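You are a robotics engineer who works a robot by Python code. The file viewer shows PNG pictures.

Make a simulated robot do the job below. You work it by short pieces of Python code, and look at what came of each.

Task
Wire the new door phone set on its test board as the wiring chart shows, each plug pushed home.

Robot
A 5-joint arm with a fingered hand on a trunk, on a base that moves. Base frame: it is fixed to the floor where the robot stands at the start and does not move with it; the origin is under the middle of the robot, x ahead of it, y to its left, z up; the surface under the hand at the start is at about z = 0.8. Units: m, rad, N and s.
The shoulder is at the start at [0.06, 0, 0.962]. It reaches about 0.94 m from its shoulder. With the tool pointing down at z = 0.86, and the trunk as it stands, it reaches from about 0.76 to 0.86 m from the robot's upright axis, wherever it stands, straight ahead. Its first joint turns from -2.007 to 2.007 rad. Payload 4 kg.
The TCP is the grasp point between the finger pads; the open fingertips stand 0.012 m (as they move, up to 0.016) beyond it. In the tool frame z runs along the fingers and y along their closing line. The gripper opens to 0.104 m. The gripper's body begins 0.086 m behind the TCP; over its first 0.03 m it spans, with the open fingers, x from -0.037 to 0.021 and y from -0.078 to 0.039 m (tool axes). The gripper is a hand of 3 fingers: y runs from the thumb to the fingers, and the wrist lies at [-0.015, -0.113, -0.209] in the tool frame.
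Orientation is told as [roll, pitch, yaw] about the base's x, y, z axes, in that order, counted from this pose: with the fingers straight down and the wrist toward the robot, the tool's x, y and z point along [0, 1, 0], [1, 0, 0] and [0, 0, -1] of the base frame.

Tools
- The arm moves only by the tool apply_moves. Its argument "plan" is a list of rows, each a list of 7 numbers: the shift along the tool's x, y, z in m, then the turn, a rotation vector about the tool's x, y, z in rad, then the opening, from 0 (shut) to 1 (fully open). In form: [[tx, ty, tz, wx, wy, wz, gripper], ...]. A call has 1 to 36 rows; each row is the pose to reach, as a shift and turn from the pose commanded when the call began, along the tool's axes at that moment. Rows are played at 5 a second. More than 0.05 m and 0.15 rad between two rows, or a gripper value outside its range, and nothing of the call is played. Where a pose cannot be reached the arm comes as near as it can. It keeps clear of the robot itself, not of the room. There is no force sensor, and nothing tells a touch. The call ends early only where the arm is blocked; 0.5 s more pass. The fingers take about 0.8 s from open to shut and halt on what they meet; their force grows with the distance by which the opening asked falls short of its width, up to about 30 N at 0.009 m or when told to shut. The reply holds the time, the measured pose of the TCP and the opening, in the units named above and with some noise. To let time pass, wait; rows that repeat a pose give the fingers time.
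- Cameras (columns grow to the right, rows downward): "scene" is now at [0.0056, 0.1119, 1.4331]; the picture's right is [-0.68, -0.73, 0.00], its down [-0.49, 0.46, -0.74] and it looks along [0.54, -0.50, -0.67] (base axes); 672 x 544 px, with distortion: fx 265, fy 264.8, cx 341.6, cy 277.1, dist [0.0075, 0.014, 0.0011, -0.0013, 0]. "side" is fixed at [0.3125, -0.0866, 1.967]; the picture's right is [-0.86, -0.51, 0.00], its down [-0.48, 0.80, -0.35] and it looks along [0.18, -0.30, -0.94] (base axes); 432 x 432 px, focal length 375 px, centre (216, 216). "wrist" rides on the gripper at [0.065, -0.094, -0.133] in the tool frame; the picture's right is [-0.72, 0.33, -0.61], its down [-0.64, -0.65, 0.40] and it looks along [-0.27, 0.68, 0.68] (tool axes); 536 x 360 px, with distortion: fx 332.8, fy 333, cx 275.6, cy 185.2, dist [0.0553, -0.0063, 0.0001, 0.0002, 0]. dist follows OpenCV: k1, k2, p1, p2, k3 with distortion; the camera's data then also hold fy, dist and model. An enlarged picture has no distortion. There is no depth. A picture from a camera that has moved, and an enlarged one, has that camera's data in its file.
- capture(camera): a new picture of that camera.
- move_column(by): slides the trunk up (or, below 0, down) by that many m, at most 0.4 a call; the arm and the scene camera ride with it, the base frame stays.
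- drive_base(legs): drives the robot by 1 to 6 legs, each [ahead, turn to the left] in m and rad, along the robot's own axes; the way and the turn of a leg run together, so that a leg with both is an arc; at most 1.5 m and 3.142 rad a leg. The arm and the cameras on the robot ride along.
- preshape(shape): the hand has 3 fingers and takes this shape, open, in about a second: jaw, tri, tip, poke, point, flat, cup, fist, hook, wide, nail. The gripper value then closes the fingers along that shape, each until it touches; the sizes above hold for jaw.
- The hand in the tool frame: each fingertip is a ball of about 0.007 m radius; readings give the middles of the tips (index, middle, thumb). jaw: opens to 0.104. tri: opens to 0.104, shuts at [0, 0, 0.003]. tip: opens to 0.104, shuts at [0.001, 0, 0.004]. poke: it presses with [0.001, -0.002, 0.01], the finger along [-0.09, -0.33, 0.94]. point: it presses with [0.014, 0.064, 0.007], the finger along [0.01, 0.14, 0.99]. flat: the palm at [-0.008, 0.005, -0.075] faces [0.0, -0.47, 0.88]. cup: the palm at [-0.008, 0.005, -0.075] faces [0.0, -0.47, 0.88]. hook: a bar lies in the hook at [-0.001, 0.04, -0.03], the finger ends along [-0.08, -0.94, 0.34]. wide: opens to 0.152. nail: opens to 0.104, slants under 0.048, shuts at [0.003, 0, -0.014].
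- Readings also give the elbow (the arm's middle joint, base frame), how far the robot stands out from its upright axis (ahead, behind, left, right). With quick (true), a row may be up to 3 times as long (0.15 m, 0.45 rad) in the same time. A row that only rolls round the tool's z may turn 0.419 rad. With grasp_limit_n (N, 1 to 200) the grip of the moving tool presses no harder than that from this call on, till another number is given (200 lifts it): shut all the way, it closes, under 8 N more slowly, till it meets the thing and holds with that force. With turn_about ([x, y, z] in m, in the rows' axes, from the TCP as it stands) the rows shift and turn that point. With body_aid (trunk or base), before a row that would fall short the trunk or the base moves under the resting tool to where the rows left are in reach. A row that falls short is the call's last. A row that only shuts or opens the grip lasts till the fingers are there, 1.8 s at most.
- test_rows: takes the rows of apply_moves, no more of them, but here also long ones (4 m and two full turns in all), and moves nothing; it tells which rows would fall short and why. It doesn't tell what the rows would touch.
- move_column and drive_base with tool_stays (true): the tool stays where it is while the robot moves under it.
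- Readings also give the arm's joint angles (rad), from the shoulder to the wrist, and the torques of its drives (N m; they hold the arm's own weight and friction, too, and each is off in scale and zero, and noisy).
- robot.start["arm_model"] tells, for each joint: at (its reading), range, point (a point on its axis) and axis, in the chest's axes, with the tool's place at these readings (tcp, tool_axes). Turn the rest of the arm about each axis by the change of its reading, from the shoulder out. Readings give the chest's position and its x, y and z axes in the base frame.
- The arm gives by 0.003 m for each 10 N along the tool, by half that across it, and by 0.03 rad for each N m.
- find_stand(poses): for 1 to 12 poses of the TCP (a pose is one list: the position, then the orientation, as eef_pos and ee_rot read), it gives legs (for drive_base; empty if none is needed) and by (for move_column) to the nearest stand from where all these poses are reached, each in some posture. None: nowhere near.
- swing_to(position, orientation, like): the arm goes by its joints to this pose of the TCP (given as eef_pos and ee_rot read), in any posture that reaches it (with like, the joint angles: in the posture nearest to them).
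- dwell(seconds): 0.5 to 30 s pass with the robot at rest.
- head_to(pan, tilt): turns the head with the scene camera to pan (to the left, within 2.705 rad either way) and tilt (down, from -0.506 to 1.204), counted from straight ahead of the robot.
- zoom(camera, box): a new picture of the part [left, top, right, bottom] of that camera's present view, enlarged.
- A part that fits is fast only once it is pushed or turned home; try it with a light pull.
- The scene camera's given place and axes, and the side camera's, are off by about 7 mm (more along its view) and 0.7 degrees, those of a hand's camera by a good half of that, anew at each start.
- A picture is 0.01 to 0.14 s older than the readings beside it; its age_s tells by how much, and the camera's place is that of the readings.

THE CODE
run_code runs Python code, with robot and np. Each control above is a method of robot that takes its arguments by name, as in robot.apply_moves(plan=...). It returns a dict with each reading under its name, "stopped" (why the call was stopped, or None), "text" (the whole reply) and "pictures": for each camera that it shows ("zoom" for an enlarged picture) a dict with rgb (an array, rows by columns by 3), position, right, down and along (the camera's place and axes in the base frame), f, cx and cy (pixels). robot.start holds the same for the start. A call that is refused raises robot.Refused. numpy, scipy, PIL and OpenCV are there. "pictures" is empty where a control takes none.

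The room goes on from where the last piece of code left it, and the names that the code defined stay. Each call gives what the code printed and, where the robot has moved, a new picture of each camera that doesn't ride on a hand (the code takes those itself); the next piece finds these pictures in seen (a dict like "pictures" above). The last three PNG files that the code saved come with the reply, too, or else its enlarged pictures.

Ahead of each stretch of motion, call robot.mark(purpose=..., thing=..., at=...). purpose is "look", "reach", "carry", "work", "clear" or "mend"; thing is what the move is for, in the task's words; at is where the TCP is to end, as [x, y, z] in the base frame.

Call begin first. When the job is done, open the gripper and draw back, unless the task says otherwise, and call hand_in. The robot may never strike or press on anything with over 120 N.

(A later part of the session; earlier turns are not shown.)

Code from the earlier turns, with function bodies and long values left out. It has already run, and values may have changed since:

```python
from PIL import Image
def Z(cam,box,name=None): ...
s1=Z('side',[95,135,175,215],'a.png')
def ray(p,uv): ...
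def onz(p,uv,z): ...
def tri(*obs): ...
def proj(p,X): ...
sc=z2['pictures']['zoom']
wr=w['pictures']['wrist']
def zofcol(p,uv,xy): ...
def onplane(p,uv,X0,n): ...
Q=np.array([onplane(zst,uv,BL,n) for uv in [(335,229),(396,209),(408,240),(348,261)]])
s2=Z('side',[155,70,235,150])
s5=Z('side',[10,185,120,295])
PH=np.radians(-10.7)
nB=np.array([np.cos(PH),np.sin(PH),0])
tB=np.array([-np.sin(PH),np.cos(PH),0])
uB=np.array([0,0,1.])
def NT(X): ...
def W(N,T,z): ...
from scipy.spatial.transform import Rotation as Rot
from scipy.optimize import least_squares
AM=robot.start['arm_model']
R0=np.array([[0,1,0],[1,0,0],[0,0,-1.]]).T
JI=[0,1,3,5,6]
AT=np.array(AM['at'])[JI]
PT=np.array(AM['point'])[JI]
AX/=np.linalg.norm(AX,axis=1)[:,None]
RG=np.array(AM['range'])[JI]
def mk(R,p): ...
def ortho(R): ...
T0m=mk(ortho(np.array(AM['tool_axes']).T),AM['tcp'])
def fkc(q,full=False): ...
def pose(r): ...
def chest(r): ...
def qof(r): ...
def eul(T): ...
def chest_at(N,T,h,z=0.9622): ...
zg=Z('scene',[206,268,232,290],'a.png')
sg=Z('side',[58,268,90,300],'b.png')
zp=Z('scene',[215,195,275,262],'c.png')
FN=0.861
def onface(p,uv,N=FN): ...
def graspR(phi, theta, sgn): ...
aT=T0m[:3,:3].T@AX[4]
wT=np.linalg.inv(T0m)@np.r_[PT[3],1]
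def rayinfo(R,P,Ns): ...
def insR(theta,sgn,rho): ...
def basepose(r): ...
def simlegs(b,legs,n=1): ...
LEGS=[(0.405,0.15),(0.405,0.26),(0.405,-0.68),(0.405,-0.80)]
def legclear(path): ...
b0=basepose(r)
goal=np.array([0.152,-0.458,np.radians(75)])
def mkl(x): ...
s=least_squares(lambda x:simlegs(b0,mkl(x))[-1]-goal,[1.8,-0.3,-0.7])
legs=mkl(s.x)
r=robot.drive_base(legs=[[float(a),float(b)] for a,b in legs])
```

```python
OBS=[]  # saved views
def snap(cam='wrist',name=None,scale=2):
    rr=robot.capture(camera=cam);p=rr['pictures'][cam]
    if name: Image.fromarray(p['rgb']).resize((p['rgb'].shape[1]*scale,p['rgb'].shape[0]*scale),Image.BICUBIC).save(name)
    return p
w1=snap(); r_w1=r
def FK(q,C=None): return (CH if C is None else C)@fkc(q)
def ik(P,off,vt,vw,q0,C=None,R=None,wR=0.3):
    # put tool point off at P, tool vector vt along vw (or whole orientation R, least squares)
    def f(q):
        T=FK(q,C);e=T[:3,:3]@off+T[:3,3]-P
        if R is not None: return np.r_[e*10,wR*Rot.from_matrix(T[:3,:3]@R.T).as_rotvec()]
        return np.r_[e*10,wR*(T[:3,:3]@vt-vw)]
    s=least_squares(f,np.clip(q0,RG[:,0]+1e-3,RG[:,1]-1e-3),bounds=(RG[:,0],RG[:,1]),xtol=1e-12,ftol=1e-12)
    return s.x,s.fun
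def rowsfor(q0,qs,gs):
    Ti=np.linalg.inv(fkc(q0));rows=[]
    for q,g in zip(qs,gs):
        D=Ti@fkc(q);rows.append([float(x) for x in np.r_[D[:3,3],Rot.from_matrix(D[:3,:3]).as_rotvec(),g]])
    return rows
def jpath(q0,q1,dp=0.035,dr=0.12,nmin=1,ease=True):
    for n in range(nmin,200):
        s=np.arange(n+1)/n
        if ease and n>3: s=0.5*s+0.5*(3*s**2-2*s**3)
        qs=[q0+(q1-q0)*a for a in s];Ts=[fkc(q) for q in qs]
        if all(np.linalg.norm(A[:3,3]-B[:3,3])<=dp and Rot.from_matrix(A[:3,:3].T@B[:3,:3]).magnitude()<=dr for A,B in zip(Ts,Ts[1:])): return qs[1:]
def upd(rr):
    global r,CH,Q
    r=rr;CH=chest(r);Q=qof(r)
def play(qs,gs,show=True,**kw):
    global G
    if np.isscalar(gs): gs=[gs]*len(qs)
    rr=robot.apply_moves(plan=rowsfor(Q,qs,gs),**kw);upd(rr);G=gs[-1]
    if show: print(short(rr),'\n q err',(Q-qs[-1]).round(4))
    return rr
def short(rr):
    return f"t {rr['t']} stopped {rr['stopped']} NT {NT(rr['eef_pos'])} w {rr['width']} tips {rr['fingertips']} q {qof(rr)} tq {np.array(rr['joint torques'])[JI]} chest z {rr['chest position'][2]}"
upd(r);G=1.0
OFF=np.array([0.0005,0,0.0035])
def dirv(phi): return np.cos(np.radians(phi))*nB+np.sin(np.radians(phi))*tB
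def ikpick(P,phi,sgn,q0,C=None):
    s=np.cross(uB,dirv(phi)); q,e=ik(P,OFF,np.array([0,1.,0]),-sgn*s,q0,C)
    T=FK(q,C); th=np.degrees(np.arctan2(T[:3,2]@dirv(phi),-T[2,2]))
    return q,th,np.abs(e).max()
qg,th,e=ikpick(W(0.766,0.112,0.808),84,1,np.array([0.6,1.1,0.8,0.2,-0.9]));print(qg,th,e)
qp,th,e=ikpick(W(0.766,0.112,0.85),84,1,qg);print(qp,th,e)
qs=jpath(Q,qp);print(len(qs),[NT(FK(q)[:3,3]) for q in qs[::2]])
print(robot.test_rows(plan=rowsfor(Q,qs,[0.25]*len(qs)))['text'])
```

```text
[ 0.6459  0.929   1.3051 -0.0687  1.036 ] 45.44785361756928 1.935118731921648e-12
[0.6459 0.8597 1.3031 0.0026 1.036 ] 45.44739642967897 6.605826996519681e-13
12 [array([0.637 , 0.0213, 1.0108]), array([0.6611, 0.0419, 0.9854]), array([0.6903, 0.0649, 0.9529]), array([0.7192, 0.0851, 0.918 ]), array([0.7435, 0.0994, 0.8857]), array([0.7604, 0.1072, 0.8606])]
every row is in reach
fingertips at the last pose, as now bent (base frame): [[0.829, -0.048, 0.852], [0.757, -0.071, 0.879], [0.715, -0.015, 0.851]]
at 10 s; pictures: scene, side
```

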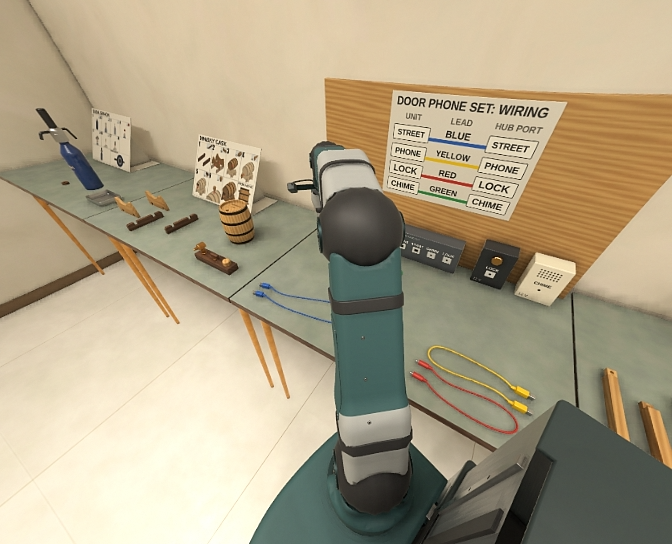

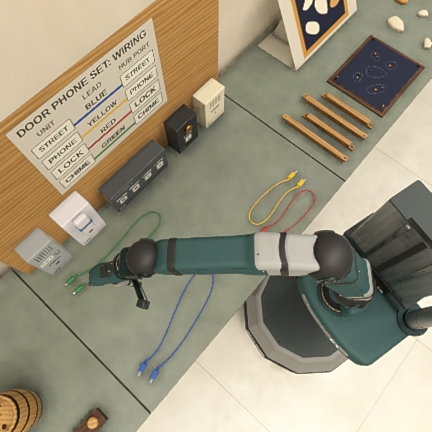

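```python
gs=list(np.interp(np.arange(1,len(qs)+1),[0,len(qs)-3,len(qs)],[1,0.25,0.25]))
play(qs,gs)
w2=snap(name='a.png'); r_w2=r
Image.fromarray(w1['rgb']).resize((1072,720),Image.BICUBIC).save('b.png')
sz=Z('side',[40,240,140,340],'c.png')
```

```text
t 12.6 stopped None NT [0.764  0.1107 0.8521] w 0.0255 tips [[0.0002, 0.0206, 0.0045], [-0.0086, -0.0045, -0.0477], [-0.0003, -0.021, 0.0034]] q [0.646 0.859 1.304 0.005 1.038] tq [ -0.02 -19.82  -5.96  -0.94  -0.26] chest z 0.9618 
 q err [ 0.0001 -0.0007  0.0009  0.0024  0.002 ]
at 13 s; pictures: scene, side, a.png, b.png, c.png
```

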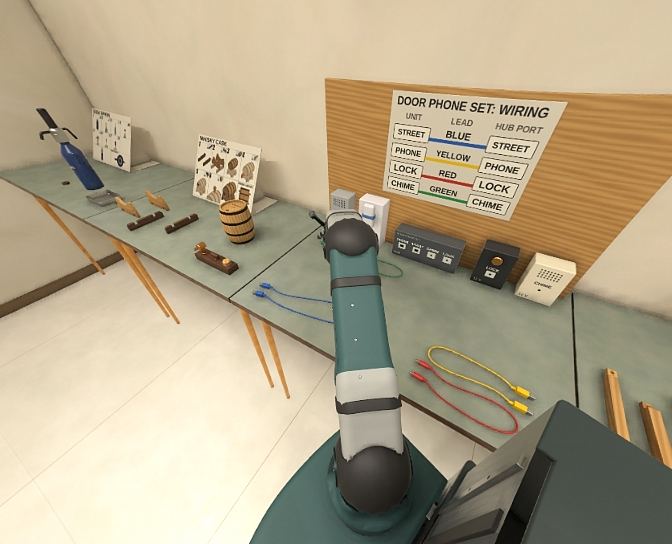

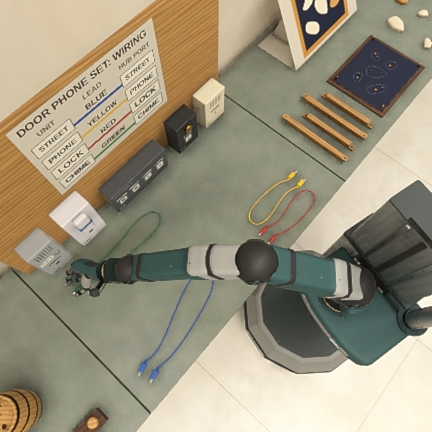

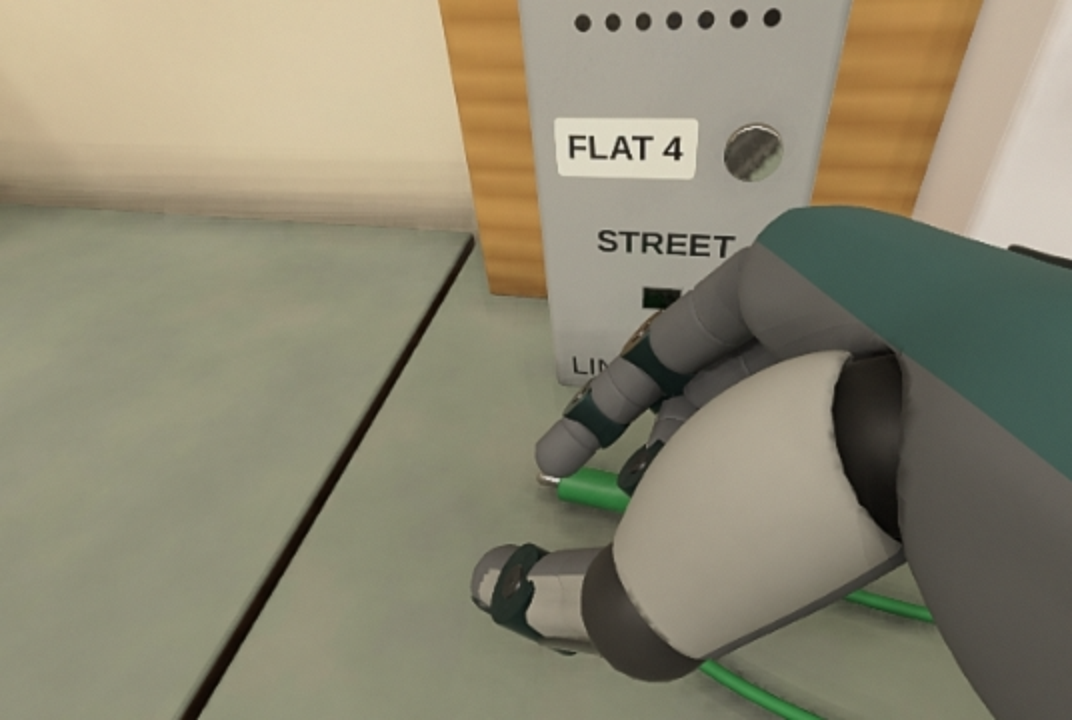

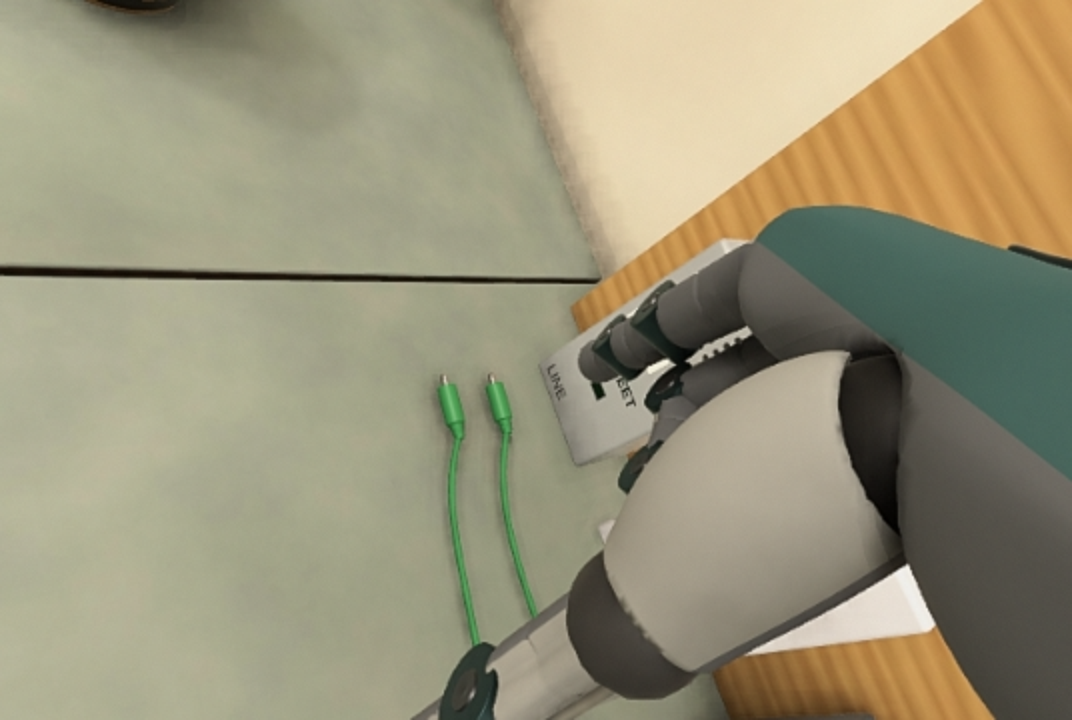

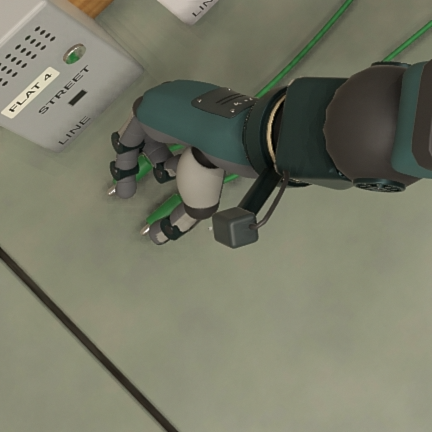

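```python
print('tips pred',[2*proj(w2,(pose(r_w2)@np.r_[t,1])[:3]) for t in r_w2['fingertips']],[2*proj(w1,(pose(r_w1)@np.r_[t,1])[:3]) for t in r_w1['fingertips']])
print('side tips pred',[proj(sz,(pose(r_w2)@np.r_[t,1])[:3]) for t in r_w2['fingertips']])
for nm,X in dict(g1tip=W(.8072,.131,.8065),g2tip=W(.7685,.1338,.8065),stport=W(.861,.0955,.847),stBL=np.array([0.8718,-0.0252,.8])).items():
    print(nm,2*proj(w1,X),2*proj(w2,X))
wz=Z('wrist',[220,130,380,310],'a.png')
wzr=r
c1=Z('scene',[385,215,475,285],'b.png')
c2=Z('scene',[465,230,585,315],'c.png')
print(pose(r_w2)[:3,3],FK(Q)[:3,3])
print(np.linalg.inv(pose(r_w2))@np.r_[w2['position'],1],pose(r_w2)[:3,:3].T@np.c_[w2['right'],w2['down'],w2['along']])
```

```text
tips pred [array([555.8358, 451.4514]), array([703.3003, 485.4416]), array([504.0546, 579.9035])] [array([601.843 , 352.3563]), array([709.1698, 474.7932]), array([438.135 , 748.5894])]
side tips pred [array([126.4692, 184.4163]), array([184.6257, 160.3408]), array([162.4356, 228.1247])]
g1tip [488.7089 368.6666] [526.7278 476.5363]
g2tip [441.8738 369.7966] [487.0646 571.9141]
stport [595.5256 384.6719] [646.9574 301.5146]
stBL [536.3942 358.8734] [546.7509 384.3749]
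[ 0.7713 -0.0331  0.8521] [ 0.7721 -0.0346  0.8517]
[ 0.0664 -0.0941 -0.1318  1.    ] [[-0.7186 -0.6419 -0.2677]
 [ 0.3266 -0.6512  0.6849]
 [-0.614   0.4048  0.6776]]
at 13 s; pictures: a.png, b.png, c.png
```

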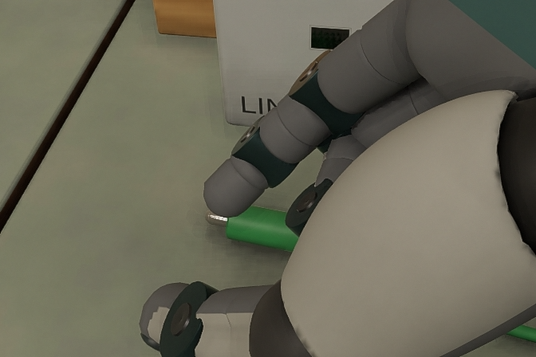

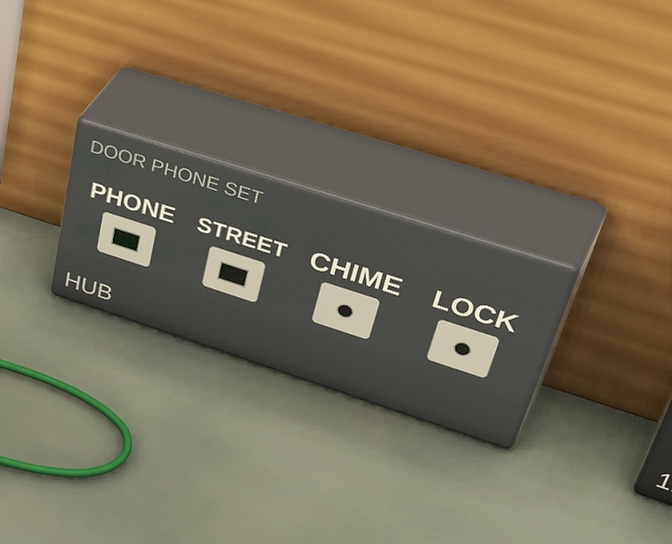

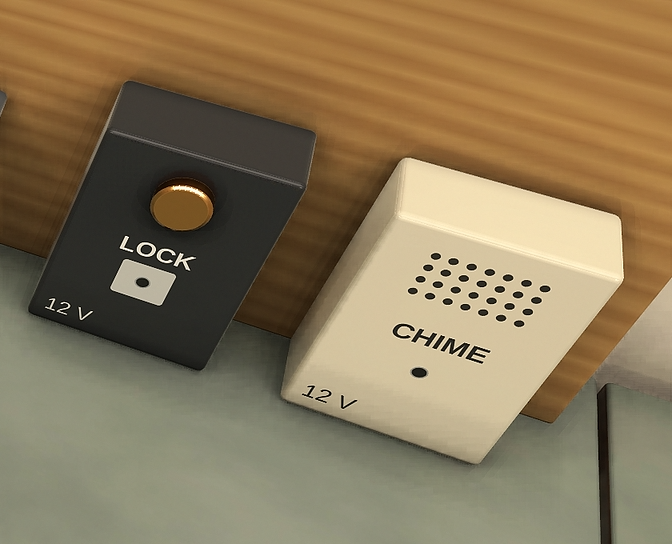

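```python
def h2(uv): return (uv[0]/2,uv[1]/2)
# (camera kind, view id, picture, landmark, pixel, sigma px)
OBS=[]
def add(kind,vid,p,d,sig):
    for k,uv in d.items(): OBS.append((kind,vid,p,k,np.array(uv,float),sig))
add('wrist','w0',wr,dict(hP=h2((314,192)),hS=h2((404,236)),hC=h2((482,273)),hL=h2((549,306))),0.6)
add('wrist','w1',w1,dict(g2tip=h2((443,374)),g1tip=h2((490,373)),uS=h2((598,390)),g2rel=h2((460,439)),g1rel=h2((508,436))),0.8)
add('wrist','w2',wz,dict(g1tip=(207,218),uS=(330,37)),1.2)
add('side','s',s1,dict(hP=(154,349),hS=(221,285),hC=(287,223),hL=(351,162)),1.0)
add('side','s',s2,dict(uL=(181,366),uC=(326,228)),1.0)
add('side','s',s5,dict(uS=(189,304),uP=(319,180)),1.0)
add('side','s',sg,dict(g1tip=(93,229),g2tip=(197,351),g1rel=(254,97),g2rel=(358,218)),2.5)
add('scene','c0',sc,dict(hP=(424,288),hS=(468,273),hC=(510,260)),1.0)
add('scene','c0',zp,dict(uP=(389,412),uS=(87,509)),1.5)
add('scene','c0',zg,dict(g1tip=(209,263),g2tip=(235,373),g1rel=(420,203),g2rel=(453,308)),2.5)
add('scene','c1',c1,dict(hP=(126,239),hS=(233,274),hC=(345,310.5),hL=(462,349)),1.0)
add('scene','c1',c2,dict(uL=(142,282),uC=(419,372)),1.0)
CAMNOM=mk(ortho(pose(r_w2)[:3,:3].T@np.c_[w2['right'],w2['down'],w2['along']]),[0.065,-0.094,-0.133])
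def camT(p): return mk(ortho(np.c_[p['right'],p['down'],p['along']]),p['position'])
def dT(v): return mk(Rot.from_rotvec(v[3:]).as_matrix(),v[:3])
def withT(p,T):
    q=dict(p);q['position']=T[:3,3];q['right'],q['down'],q['along']=T[:3,0],T[:3,1],T[:3,2];return q
TOBS=[(wz,r_w2['fingertips'][0],(229,192),2.0),(wz,r_w2['fingertips'][2],(168,311),2.5),(w1,r_w1['fingertips'][0],h2((599,363)),1.5)]
WOBS=[(sz,(pose(r_w2)@np.r_[r_w2['fingertips'][0],1])[:3],(126,187),3),]
def BA(verbose=True):
    global CAL,LM
    names=sorted({o[3] for o in OBS});vids=sorted({o[1] for o in OBS if o[0]!='side'});kinds=['wrist','scene','side']
    X0=np.array([tri(*[(o[2],o[4]) for o in OBS if o[3]==n])[0] for n in names])
    def un(x): return {k:x[6*i:6*i+6] for i,k in enumerate(kinds)},{v:x[18+6*i:24+6*i] for i,v in enumerate(vids)},dict(zip(names,x[18+6*len(vids):].reshape(-1,3)))
    def f(x):
        c,v,L=un(x);e=[]
        for kind,vid,p,n,uv,sg_ in OBS:
            T=camT(p)@dT(c[kind]);T=T@dT(v[vid]) if vid in v else T
            e+=list((proj(withT(p,T),L[n])-uv)/sg_)
        for p,X,uv,sg_ in TOBS: e+=list((proj(withT(p,CAMNOM@dT(c['wrist'])),X)-uv)/sg_)
        for p,X,uv,sg_ in WOBS: e+=list((proj(withT(p,camT(p)@dT(c['side'])),X)-uv)/sg_)
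        e+=list(c['wrist']/np.r_[.0025,.0025,.004,[.005]*3])+list(c['scene']/np.r_[.004,.004,.007,[.008]*3])+list(c['side']/np.r_[.004,.004,.007,[.008]*3])
        for k in v: e+=list(v[k]/np.r_[[.0007]*3,[.001]*3])
        return np.array(e)
    s=least_squares(f,np.r_[np.zeros(18+6*len(vids)),X0.ravel()],x_scale=0.001)
    CAL,v,LM=un(s.x)
    if verbose:
        print('cost',s.cost,len(s.fun));print(CAL)
        for n in names: print(n,NT(LM[n]))
    return s
s=BA();print(s.fun[:2*len(OBS)+8].round(1))
def cal(p,kind): return withT(p,camT(p)@dT(CAL[kind]))
```

```text
cost 16.349926561441453 132
{'wrist': array([-0.0023,  0.001 ,  0.0012,  0.0044,  0.0024, -0.0026]), 'scene': array([-0.0001, -0.0021,  0.0072,  0.0013, -0.0002, -0.0028]), 'side': array([-0.0004,  0.    ,  0.0004,  0.0022,  0.0011, -0.0034])}
g1rel [0.8013 0.0835 0.809 ]
g1tip [0.8049 0.1278 0.8094]
g2rel [0.7621 0.0862 0.8098]
g2tip [0.7663 0.1305 0.8095]
hC [ 0.8589 -0.294   0.8528]
hL [ 0.8594 -0.3498  0.8522]
hP [ 0.8585 -0.1823  0.8527]
hS [ 0.8588 -0.2381  0.8527]
uC [ 0.8627 -0.6305  0.8506]
uL [ 0.8611 -0.4902  0.8515]
uP [ 0.8559 -0.042   0.8533]
uS [0.8548 0.0919 0.8533]
[ 0.   0.3  0.4 -0.1  0.   0.3 -0.1 -0.3  0.5  0.5  0.5  0.4  0.4 -0.5 -0.3 -0.  -0.5 -1.2 -0.1 -0.5 -0.1  0.5 -0.2 -0.2  0.1 -0.   0.1 -0.2  0.1
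  0.2 -0.1  0.2  0.  -0.1 -0.6  0.3 -0.4  0.2  0.9 -0.1  0.   0.3  0.1 -0.4 -0.1 -0.  -0.  -0.6 -0.4  0.6 -0.5  0.3  0.4 -0.1  0.6 -0.6 -0.6  0.5
 -0.1  0.   0.2  0.   0.1 -0.1 -0.3  0.2 -0.1 -0.1  0.  -0.2  0.2 -0.   0.1 -0.  -0.   0.  -2.2 -1.2  1.9  2.3 -0.4 -1.4 -0.9 -0.3]
at 13 s; pictures: none, as the robot has not moved
```

```python
for i in range(3):
    rr=robot.capture(camera='wrist');print(rr['pictures']['wrist']['position'],rr['pictures']['wrist']['along'],rr.get('eef_pos'))
def sync():
    global CH,WP,TT
    WP=snap(); TT=camT(WP)@np.linalg.inv(CAMNOM)
    CH=chest(r); d=TT[:3,3]-FK(Q)[:3,3]; CH[:3,3]+=d
    return d
print(sync())
def wz_(box=[220,160,340,300],name='a.png',k=2):
    p=Z('wrist',box); Image.fromarray(p['rgb']).resize((p['rgb'].shape[1]*k,p['rgb'].shape[0]*k),Image.BICUBIC).save(name)
    q=dict(p);q['f']=p['f']*k;q['cx']=p['cx']*k;q['cy']=p['cy']*k;q['rgb']=np.array(Image.open(name));return q
Pg=W(0.7642,0.1086,0.8105)
q1,th,e=ikpick(Pg+[0,0,0.014],84.6,1,Q);print(th,e)
play(jpath(Q,q1,dp=0.012),0.25)
print(sync())
wa=wz_([225,205,335,295]);r_wa=r
print([proj(cal(wa,'wrist'),LM[k]) for k in ('g1tip','g2tip')],[proj(cal(wa,'wrist'),(TT@np.r_[t,1])[:3]) for t in r['fingertips']])
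sz2=Z('side',[50,260,110,320],'b.png')
```

```text
[ 0.6679 -0.0516  0.9921] [ 0.7391  0.0865 -0.668 ] None
[ 0.6679 -0.0516  0.9921] [ 0.7391  0.0865 -0.668 ] None
[ 0.6679 -0.0516  0.9921] [ 0.7391  0.0865 -0.668 ] None
[-0.0004  0.0032  0.0005]
43.630763472769566 5.622202703392531e-10
t 14.2 stopped None NT [0.7635 0.105  0.8261] w 0.0272 tips [[0.0002, 0.0206, 0.0045], [-0.0086, -0.0045, -0.0477], [-0.0003, -0.021, 0.0034]] q [ 0.651  0.89   1.312 -0.016  1.009] tq [ -0.21 -19.39  -6.09  -0.9   -0.27] chest z 0.9618 
 q err [-0.0014  0.0006 -0.0012 -0.0003  0.0013]
[-0.001   0.0016  0.    ]
[array([332.9712,  41.4056]), array([143.444 , 423.4641])] [array([520.5417, 160.8048]), array([1113.3627,  290.9029]), array([313.4293, 669.5784])]
at 14 s; pictures: scene, side, a.png, b.png
```

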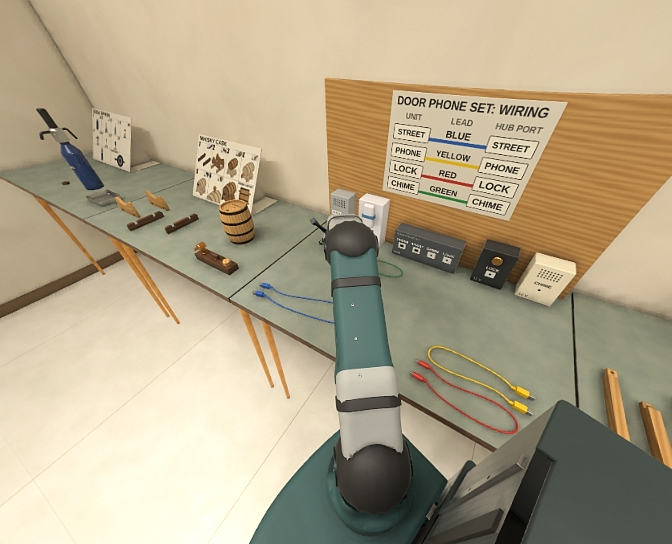

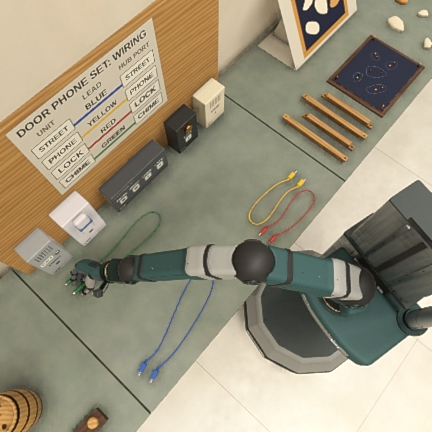

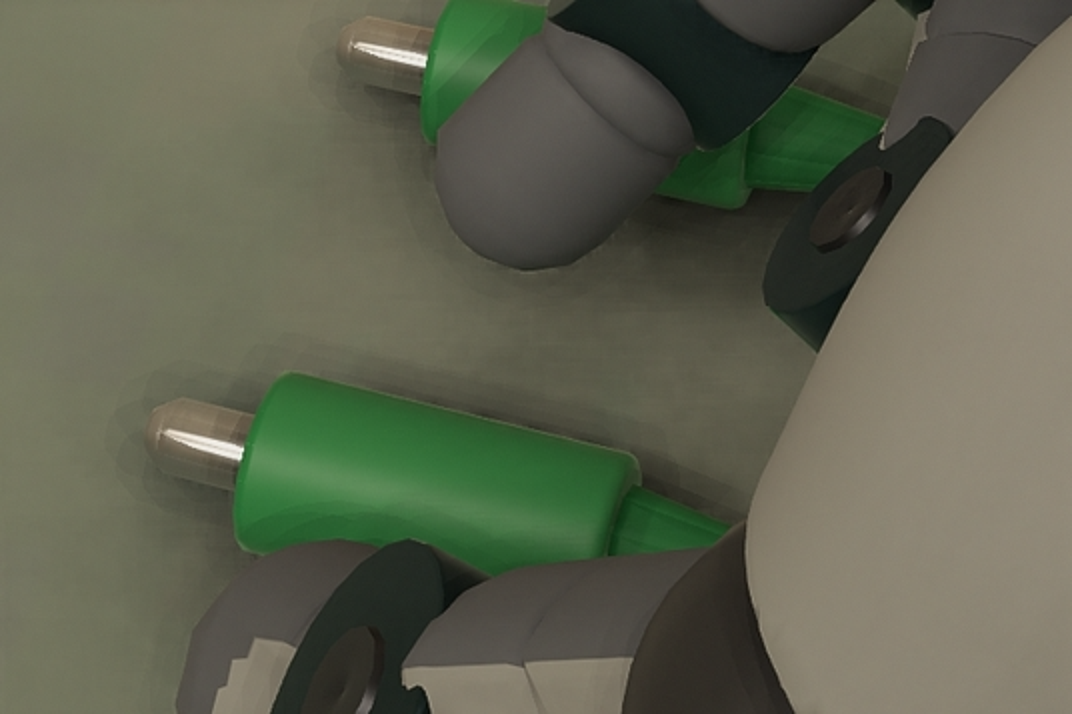

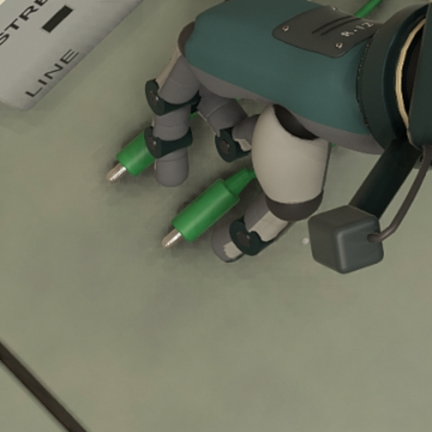

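```python
q1,th,e=ikpick(W(0.7640,0.1084,0.8110),84.6,1,Q);print(th,e)
qs=jpath(Q,q1,dp=0.006)
play(qs,0.25)
print(sync(),NT((TT@np.r_[OFF,1])[:3]))
play([Q],0.0)
wb=wz_([215,195,335,295]);r_wb=r
sz2=Z('side',[50,260,110,320],'b.png')
```

```text
43.78223012365061 2.580158309228864e-12
t 15.4 stopped None NT [0.7653 0.1047 0.8131] w 0.0272 tips [[0.0002, 0.0206, 0.0045], [-0.0086, -0.0045, -0.0477], [-0.0003, -0.021, 0.0034]] q [ 0.653  0.913  1.309 -0.035  1.009] tq [ -0.36 -20.1   -5.62  -0.84  -0.21] chest z 0.9618 
 q err [ 0.002  -0.0016  0.0008  0.0026 -0.0011]
[-0.0001  0.0034  0.0009] [0.7653 0.1089 0.8123]
t 17.1 stopped None NT [0.7658 0.1053 0.8189] w 0.005 tips [[0.0027, 0.0011, 0.002], [-0.0088, -0.0037, -0.0522], [-0.0013, -0.0074, 0.0014]] q [ 0.653  0.908  1.307 -0.037  1.011] tq [  0.65 -12.72  -1.27   0.9   -0.57] chest z 0.962 
 q err [ 0.    -0.005 -0.002 -0.002  0.002]
at 17 s; pictures: scene, side, a.png, b.png
```

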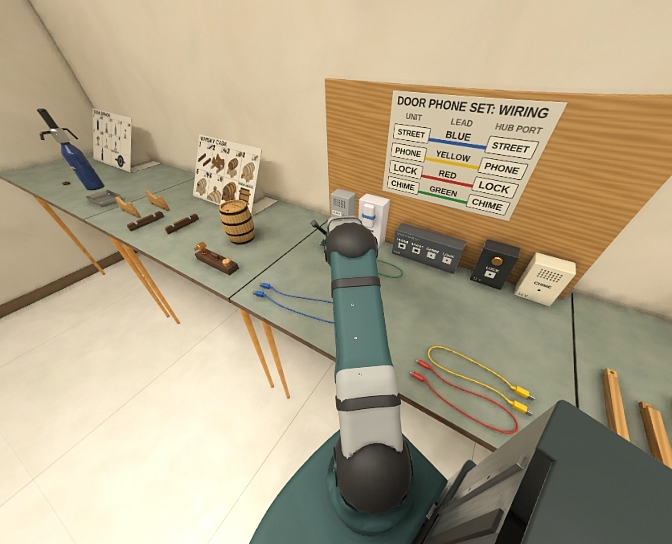

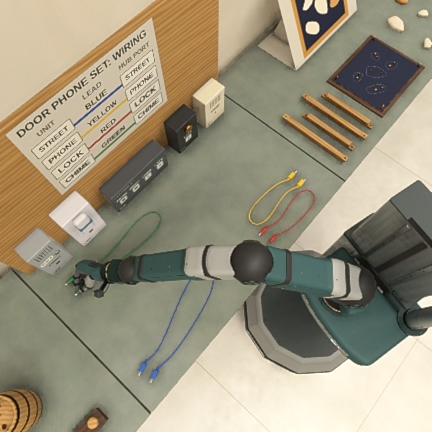

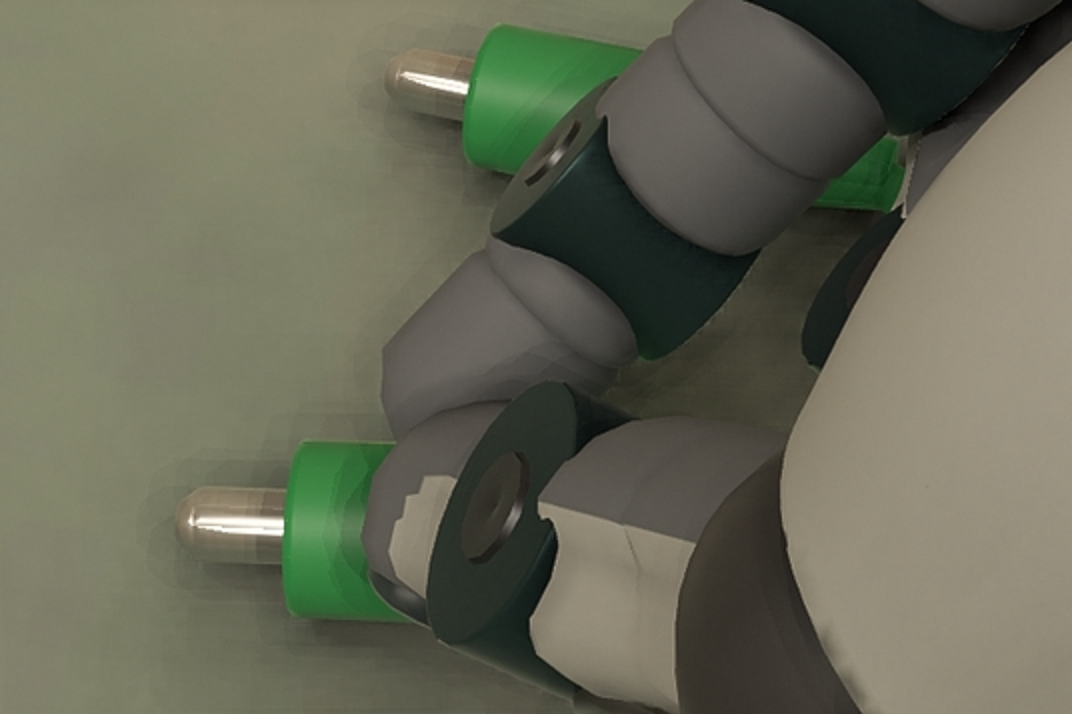

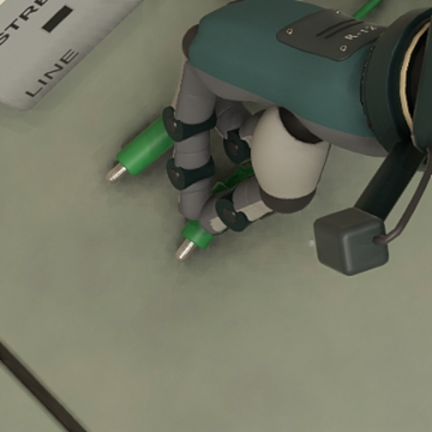

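```python
robot.mark(purpose='mend',thing='green lead plug',at=list(W(0.764,0.108,0.81)))
rr=robot.apply_moves(plan=[[0,0,0,0,0,0,0.27]]);upd(rr);print(short(rr))
print(sync(),NT((TT@np.r_[OFF,1])[:3]))
wc=wz_([215,195,335,295]);r_wc=r
sz2=Z('side',[50,260,110,320],'b.png')
```

```text
t 18.2 stopped None NT [0.7654 0.1051 0.815 ] w 0.0275 tips [[0.0, 0.0208, 0.0041], [-0.0086, -0.0034, -0.047], [-0.0002, -0.023, 0.0036]] q [ 0.653  0.913  1.307 -0.035  1.009] tq [ -0.34 -19.24  -5.68  -0.94  -0.21] chest z 0.9618
[-0.0005  0.0021 -0.0018] [0.7657 0.1078 0.8105]
at 18 s; pictures: scene, side, a.png, b.png
```

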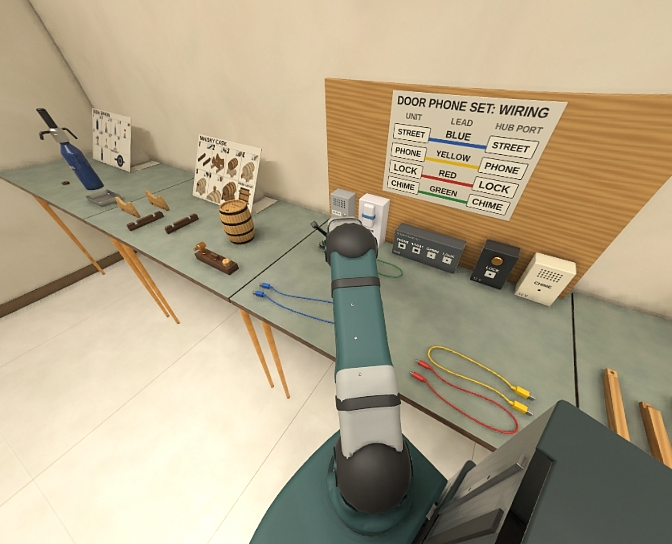

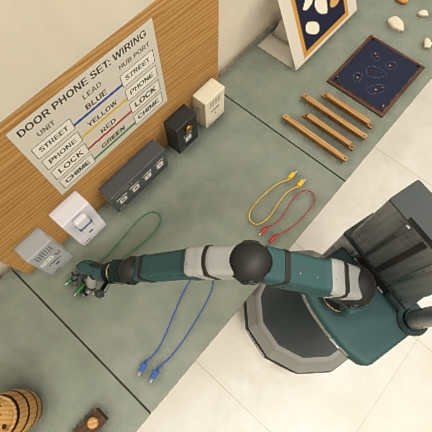

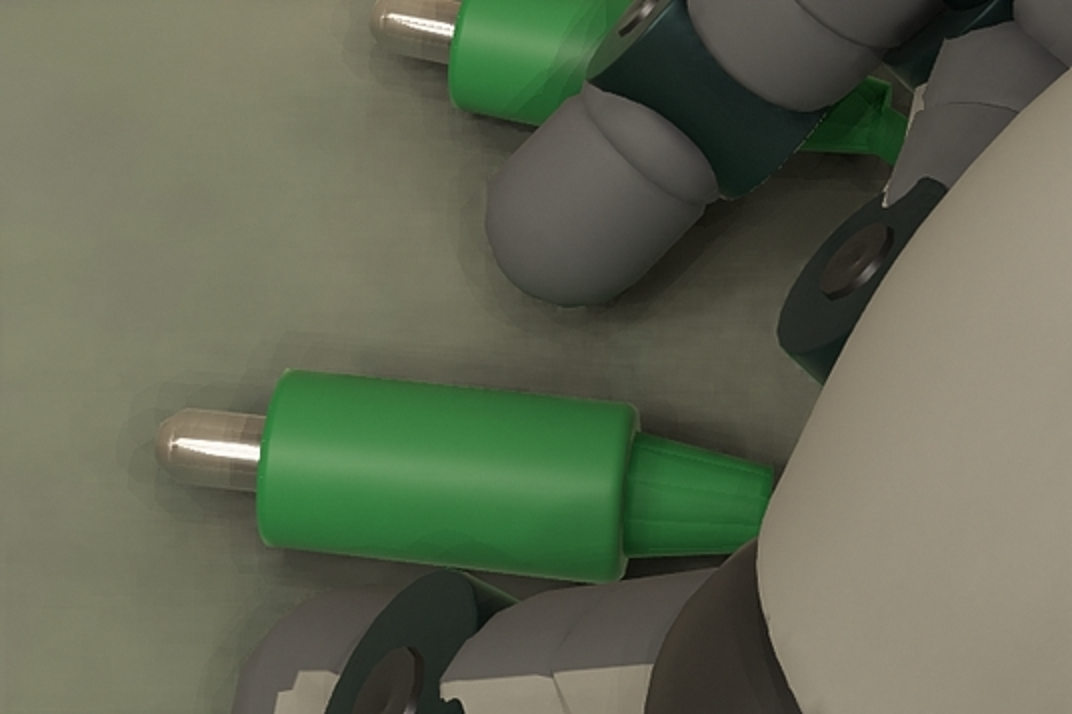

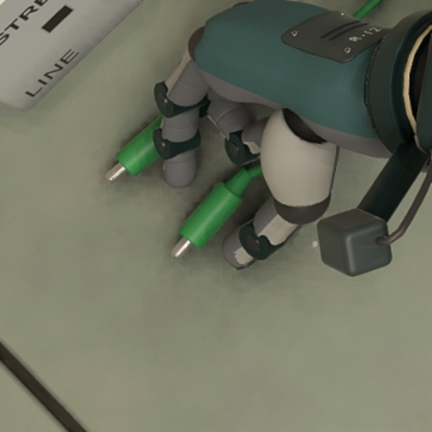

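```python
a_=NT(onz(cal(sz2,'side'),(174,254),0.8065));b_=NT(onz(cal(sz2,'side'),(247,173),0.8065));print(a_,b_,np.degrees(np.arctan2(*(a_-b_)[1::-1])))
a2=NT(onz(cal(wc,'wrist'),(156,445),0.8065));b2=NT(onz(cal(wc,'wrist'),(772,503),0.8065));print(a2,b2,np.degrees(np.arctan2(*(a2-b2)[1::-1])))
# keep a noise-free commanded posture QC, and average the readings for the offset
QC=q1.copy();DH=[];CH0=chest(r)
def sync(reset=False):
    global CH,WP,TT,DH
    WP=snap(); Tc=camT(WP)@np.linalg.inv(CAMNOM)
    F=CH0@fkc(QC)
    d=[Tc[:3,3]-F[:3,3],np.array(r['eef_pos'])-F[:3,3]]
    DH=(DH if not reset else [])[-6:]+d
    CH=CH0.copy();CH[:3,3]+=np.mean(DH,0);TT=FK(QC)
    return np.array(d).round(4).tolist(),Rot.from_matrix(Tc[:3,:3]@F[:3,:3].T).as_rotvec().round(4)
def upd(rr):
    global r,Q
    r=rr;Q=qof(r)
def play(qs,gs,show=True,**kw):
    global G,QC
    if np.isscalar(gs): gs=[gs]*len(qs)
    rr=robot.apply_moves(plan=rowsfor(QC,qs,gs),**kw);upd(rr);G=gs[-1]
    QC=np.array(qs[-1]) if rr['stopped'] is None else Q.copy()
    if show: print(short(rr),'\n q err',(Q-qs[-1]).round(4))
    if rr['stopped']: print(rr['text'])
    return rr
print(sync(),NT((TT@np.r_[OFF,1])[:3]))
```

```text
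[0.761  0.1301 0.8065] [0.764  0.0867 0.8065] 93.92307850299326
[0.7614 0.1312 0.8065] [0.7656 0.0859 0.8065] 95.35525162899172
([[0.0005, 0.0008, -0.0005], [0.0004, 0.0009, 0.0018]], array([-0.0015,  0.0028, -0.0011])) [0.7657 0.1079 0.8117]
at 18 s; pictures: none, as the robot has not moved
```

```python
q1,th,e=ikpick(W(0.7637,0.108,0.8072),85.2,1,QC);print(th,e)
play([q1],0.27)
print(sync(),NT((TT@np.r_[OFF,1])[:3]))
wc=wz_([215,195,335,295])
```

```text
42.82578044136549 8.160672138046721e-10
t 18.8 stopped None NT [0.7642 0.1038 0.8125] w 0.0275 tips [[0.0, 0.0208, 0.0041], [-0.0086, -0.0034, -0.047], [0.0002, -0.0207, 0.0027]] q [ 0.651  0.915  1.307 -0.028  0.991] tq [ -1.22 -16.87  -4.01  -0.15  -0.31] chest z 0.962 
 q err [ 0.0018 -0.0043  0.002  -0.0001 -0.0039]
([[0.0, 0.0011, 0.0035], [0.0009, -0.0007, 0.0037]], array([-0.0011, -0.0014,  0.0001])) [0.7638 0.1077 0.8087]
at 19 s; pictures: scene, side, a.png
```

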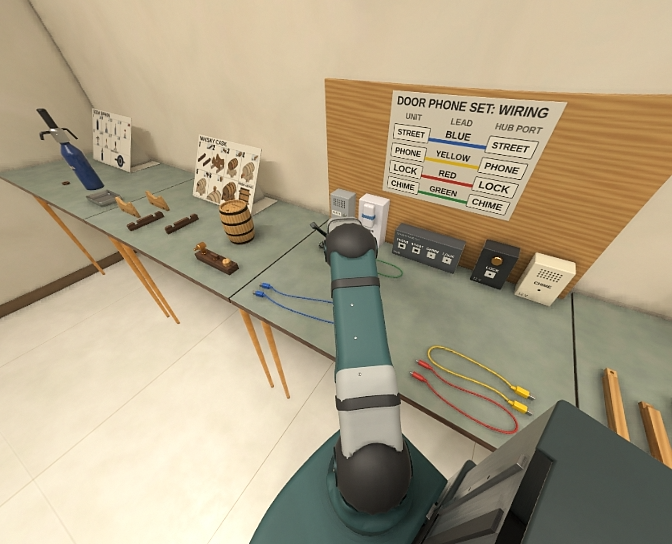

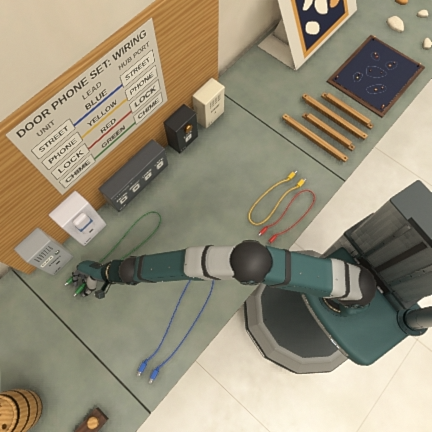

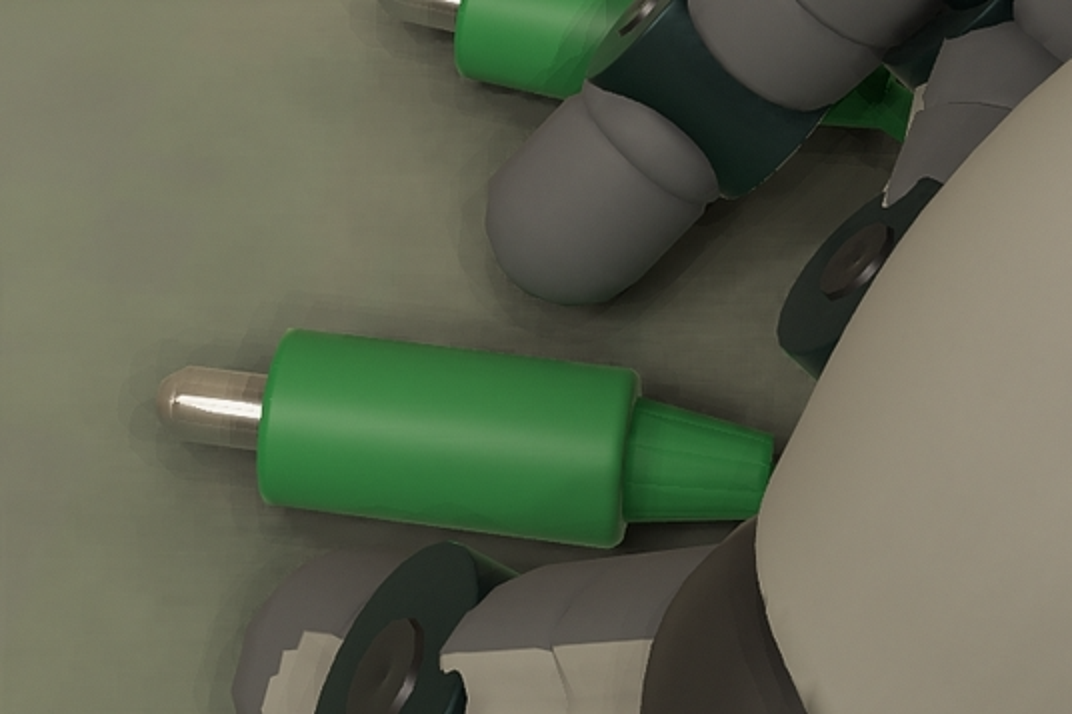

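```python
sz3=Z('side',[68,276,98,306])
im=Image.fromarray(sz3['rgb']).resize((864,864),Image.BICUBIC);im.save('b.png')
def up(p,k=2,name=None):
    q=dict(p);q['f']=p['f']*k;q['cx']=p['cx']*k;q['cy']=p['cy']*k
    im=Image.fromarray(p['rgb']).resize((p['rgb'].shape[1]*k,p['rgb'].shape[0]*k),Image.BICUBIC);q['rgb']=np.array(im)
    if name: im.save(name)
    return q
sz3=up(sz3)
wd=wz_([205,215,345,345],'a.png')
print(wd['f'],sz3['f'],wc['f'])
```

```text
1856.6 10807.0 2394.2
at 19 s; pictures: b.png, a.png
```

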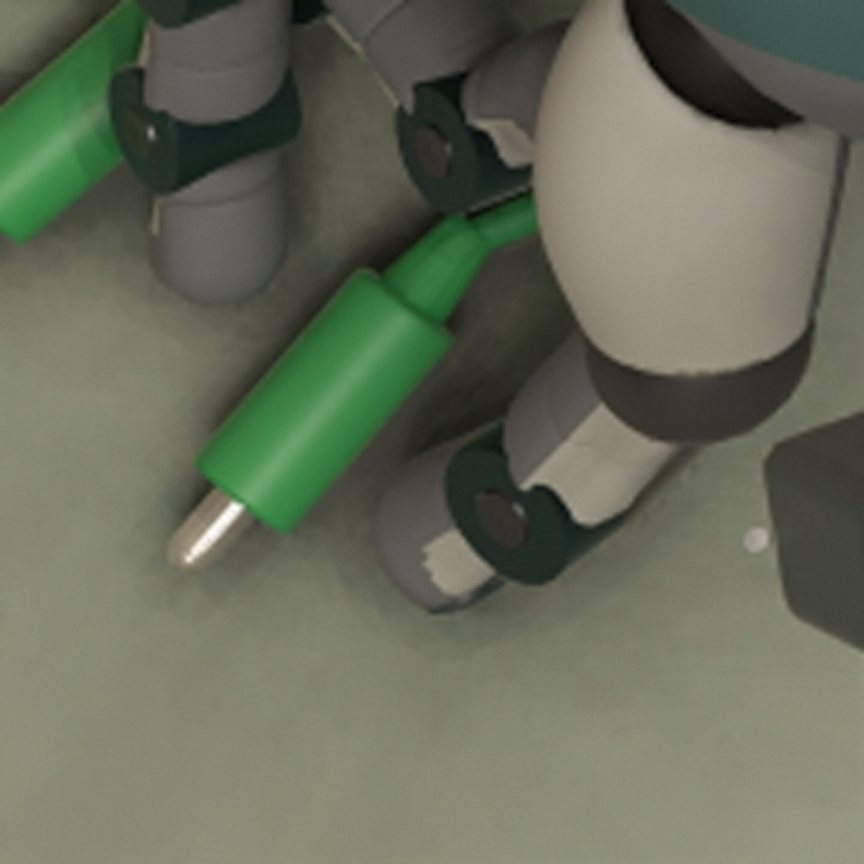

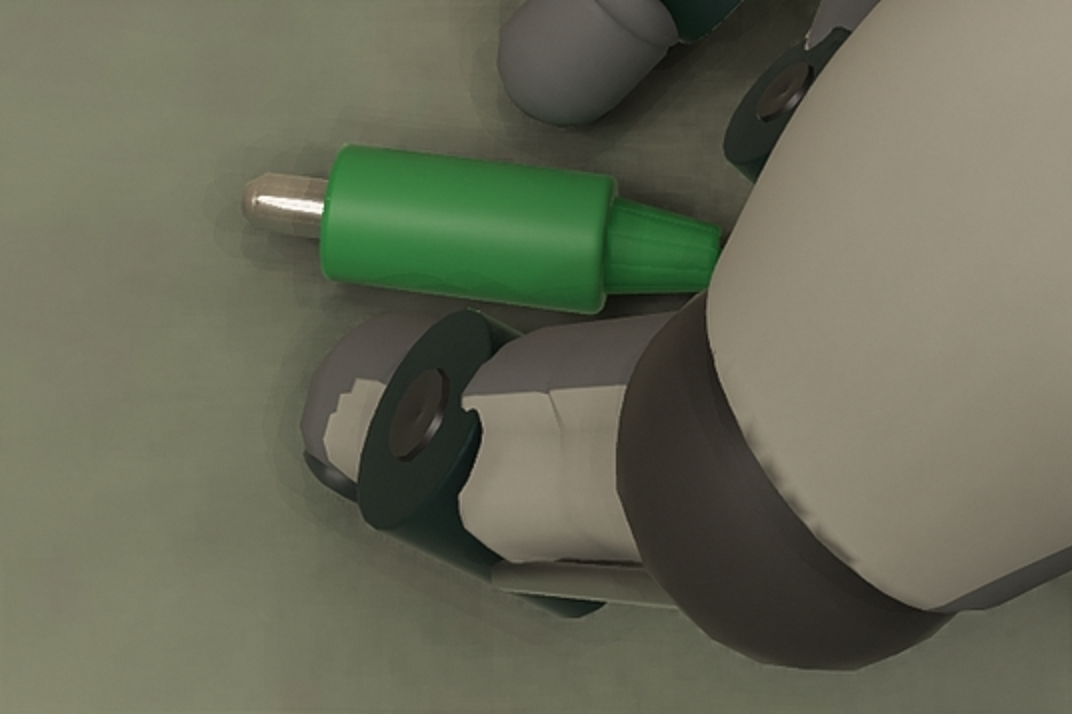

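```python
S_,W_=cal(sz3,'side'),cal(wd,'wrist')
for nm,a,b in [('tip',(174,566),(243,201)),('rel',(476,234),(718,258)),('index',(217,238),(567,56)),('thumb',(452,528),(397,407))]:
    X,e=tri((S_,a),(W_,b));print(nm,NT(X),e)
play([QC],0.0,grasp_limit_n=10)
wb=wz_([215,195,335,295]);r_wb=r
sz2=up(Z('side',[68,276,98,306]),2,'b.png')
```

```text
tip [0.7588 0.1305 0.811 ] [0.0, 0.0]
rel [0.7604 0.0858 0.814 ] [0.0001, 0.0001]
index [0.781  0.1045 0.8131] [0.0001, 0.0001]
thumb [0.736  0.1071 0.8216] [0.0001, 0.0001]
t 19.5 stopped None NT [0.762  0.1046 0.8113] w 0.0118 tips [[0.0009, 0.0149, 0.005], [-0.0086, -0.0034, -0.047], [0.0016, -0.0147, 0.0036]] q [ 0.651  0.915  1.307 -0.026  0.99 ] tq [ -0.52 -16.98  -4.83  -0.27  -0.38] chest z 0.9618 
 q err [ 0.0018 -0.0043  0.002   0.0019 -0.0049]
at 20 s; pictures: scene, side, a.png, b.png
```

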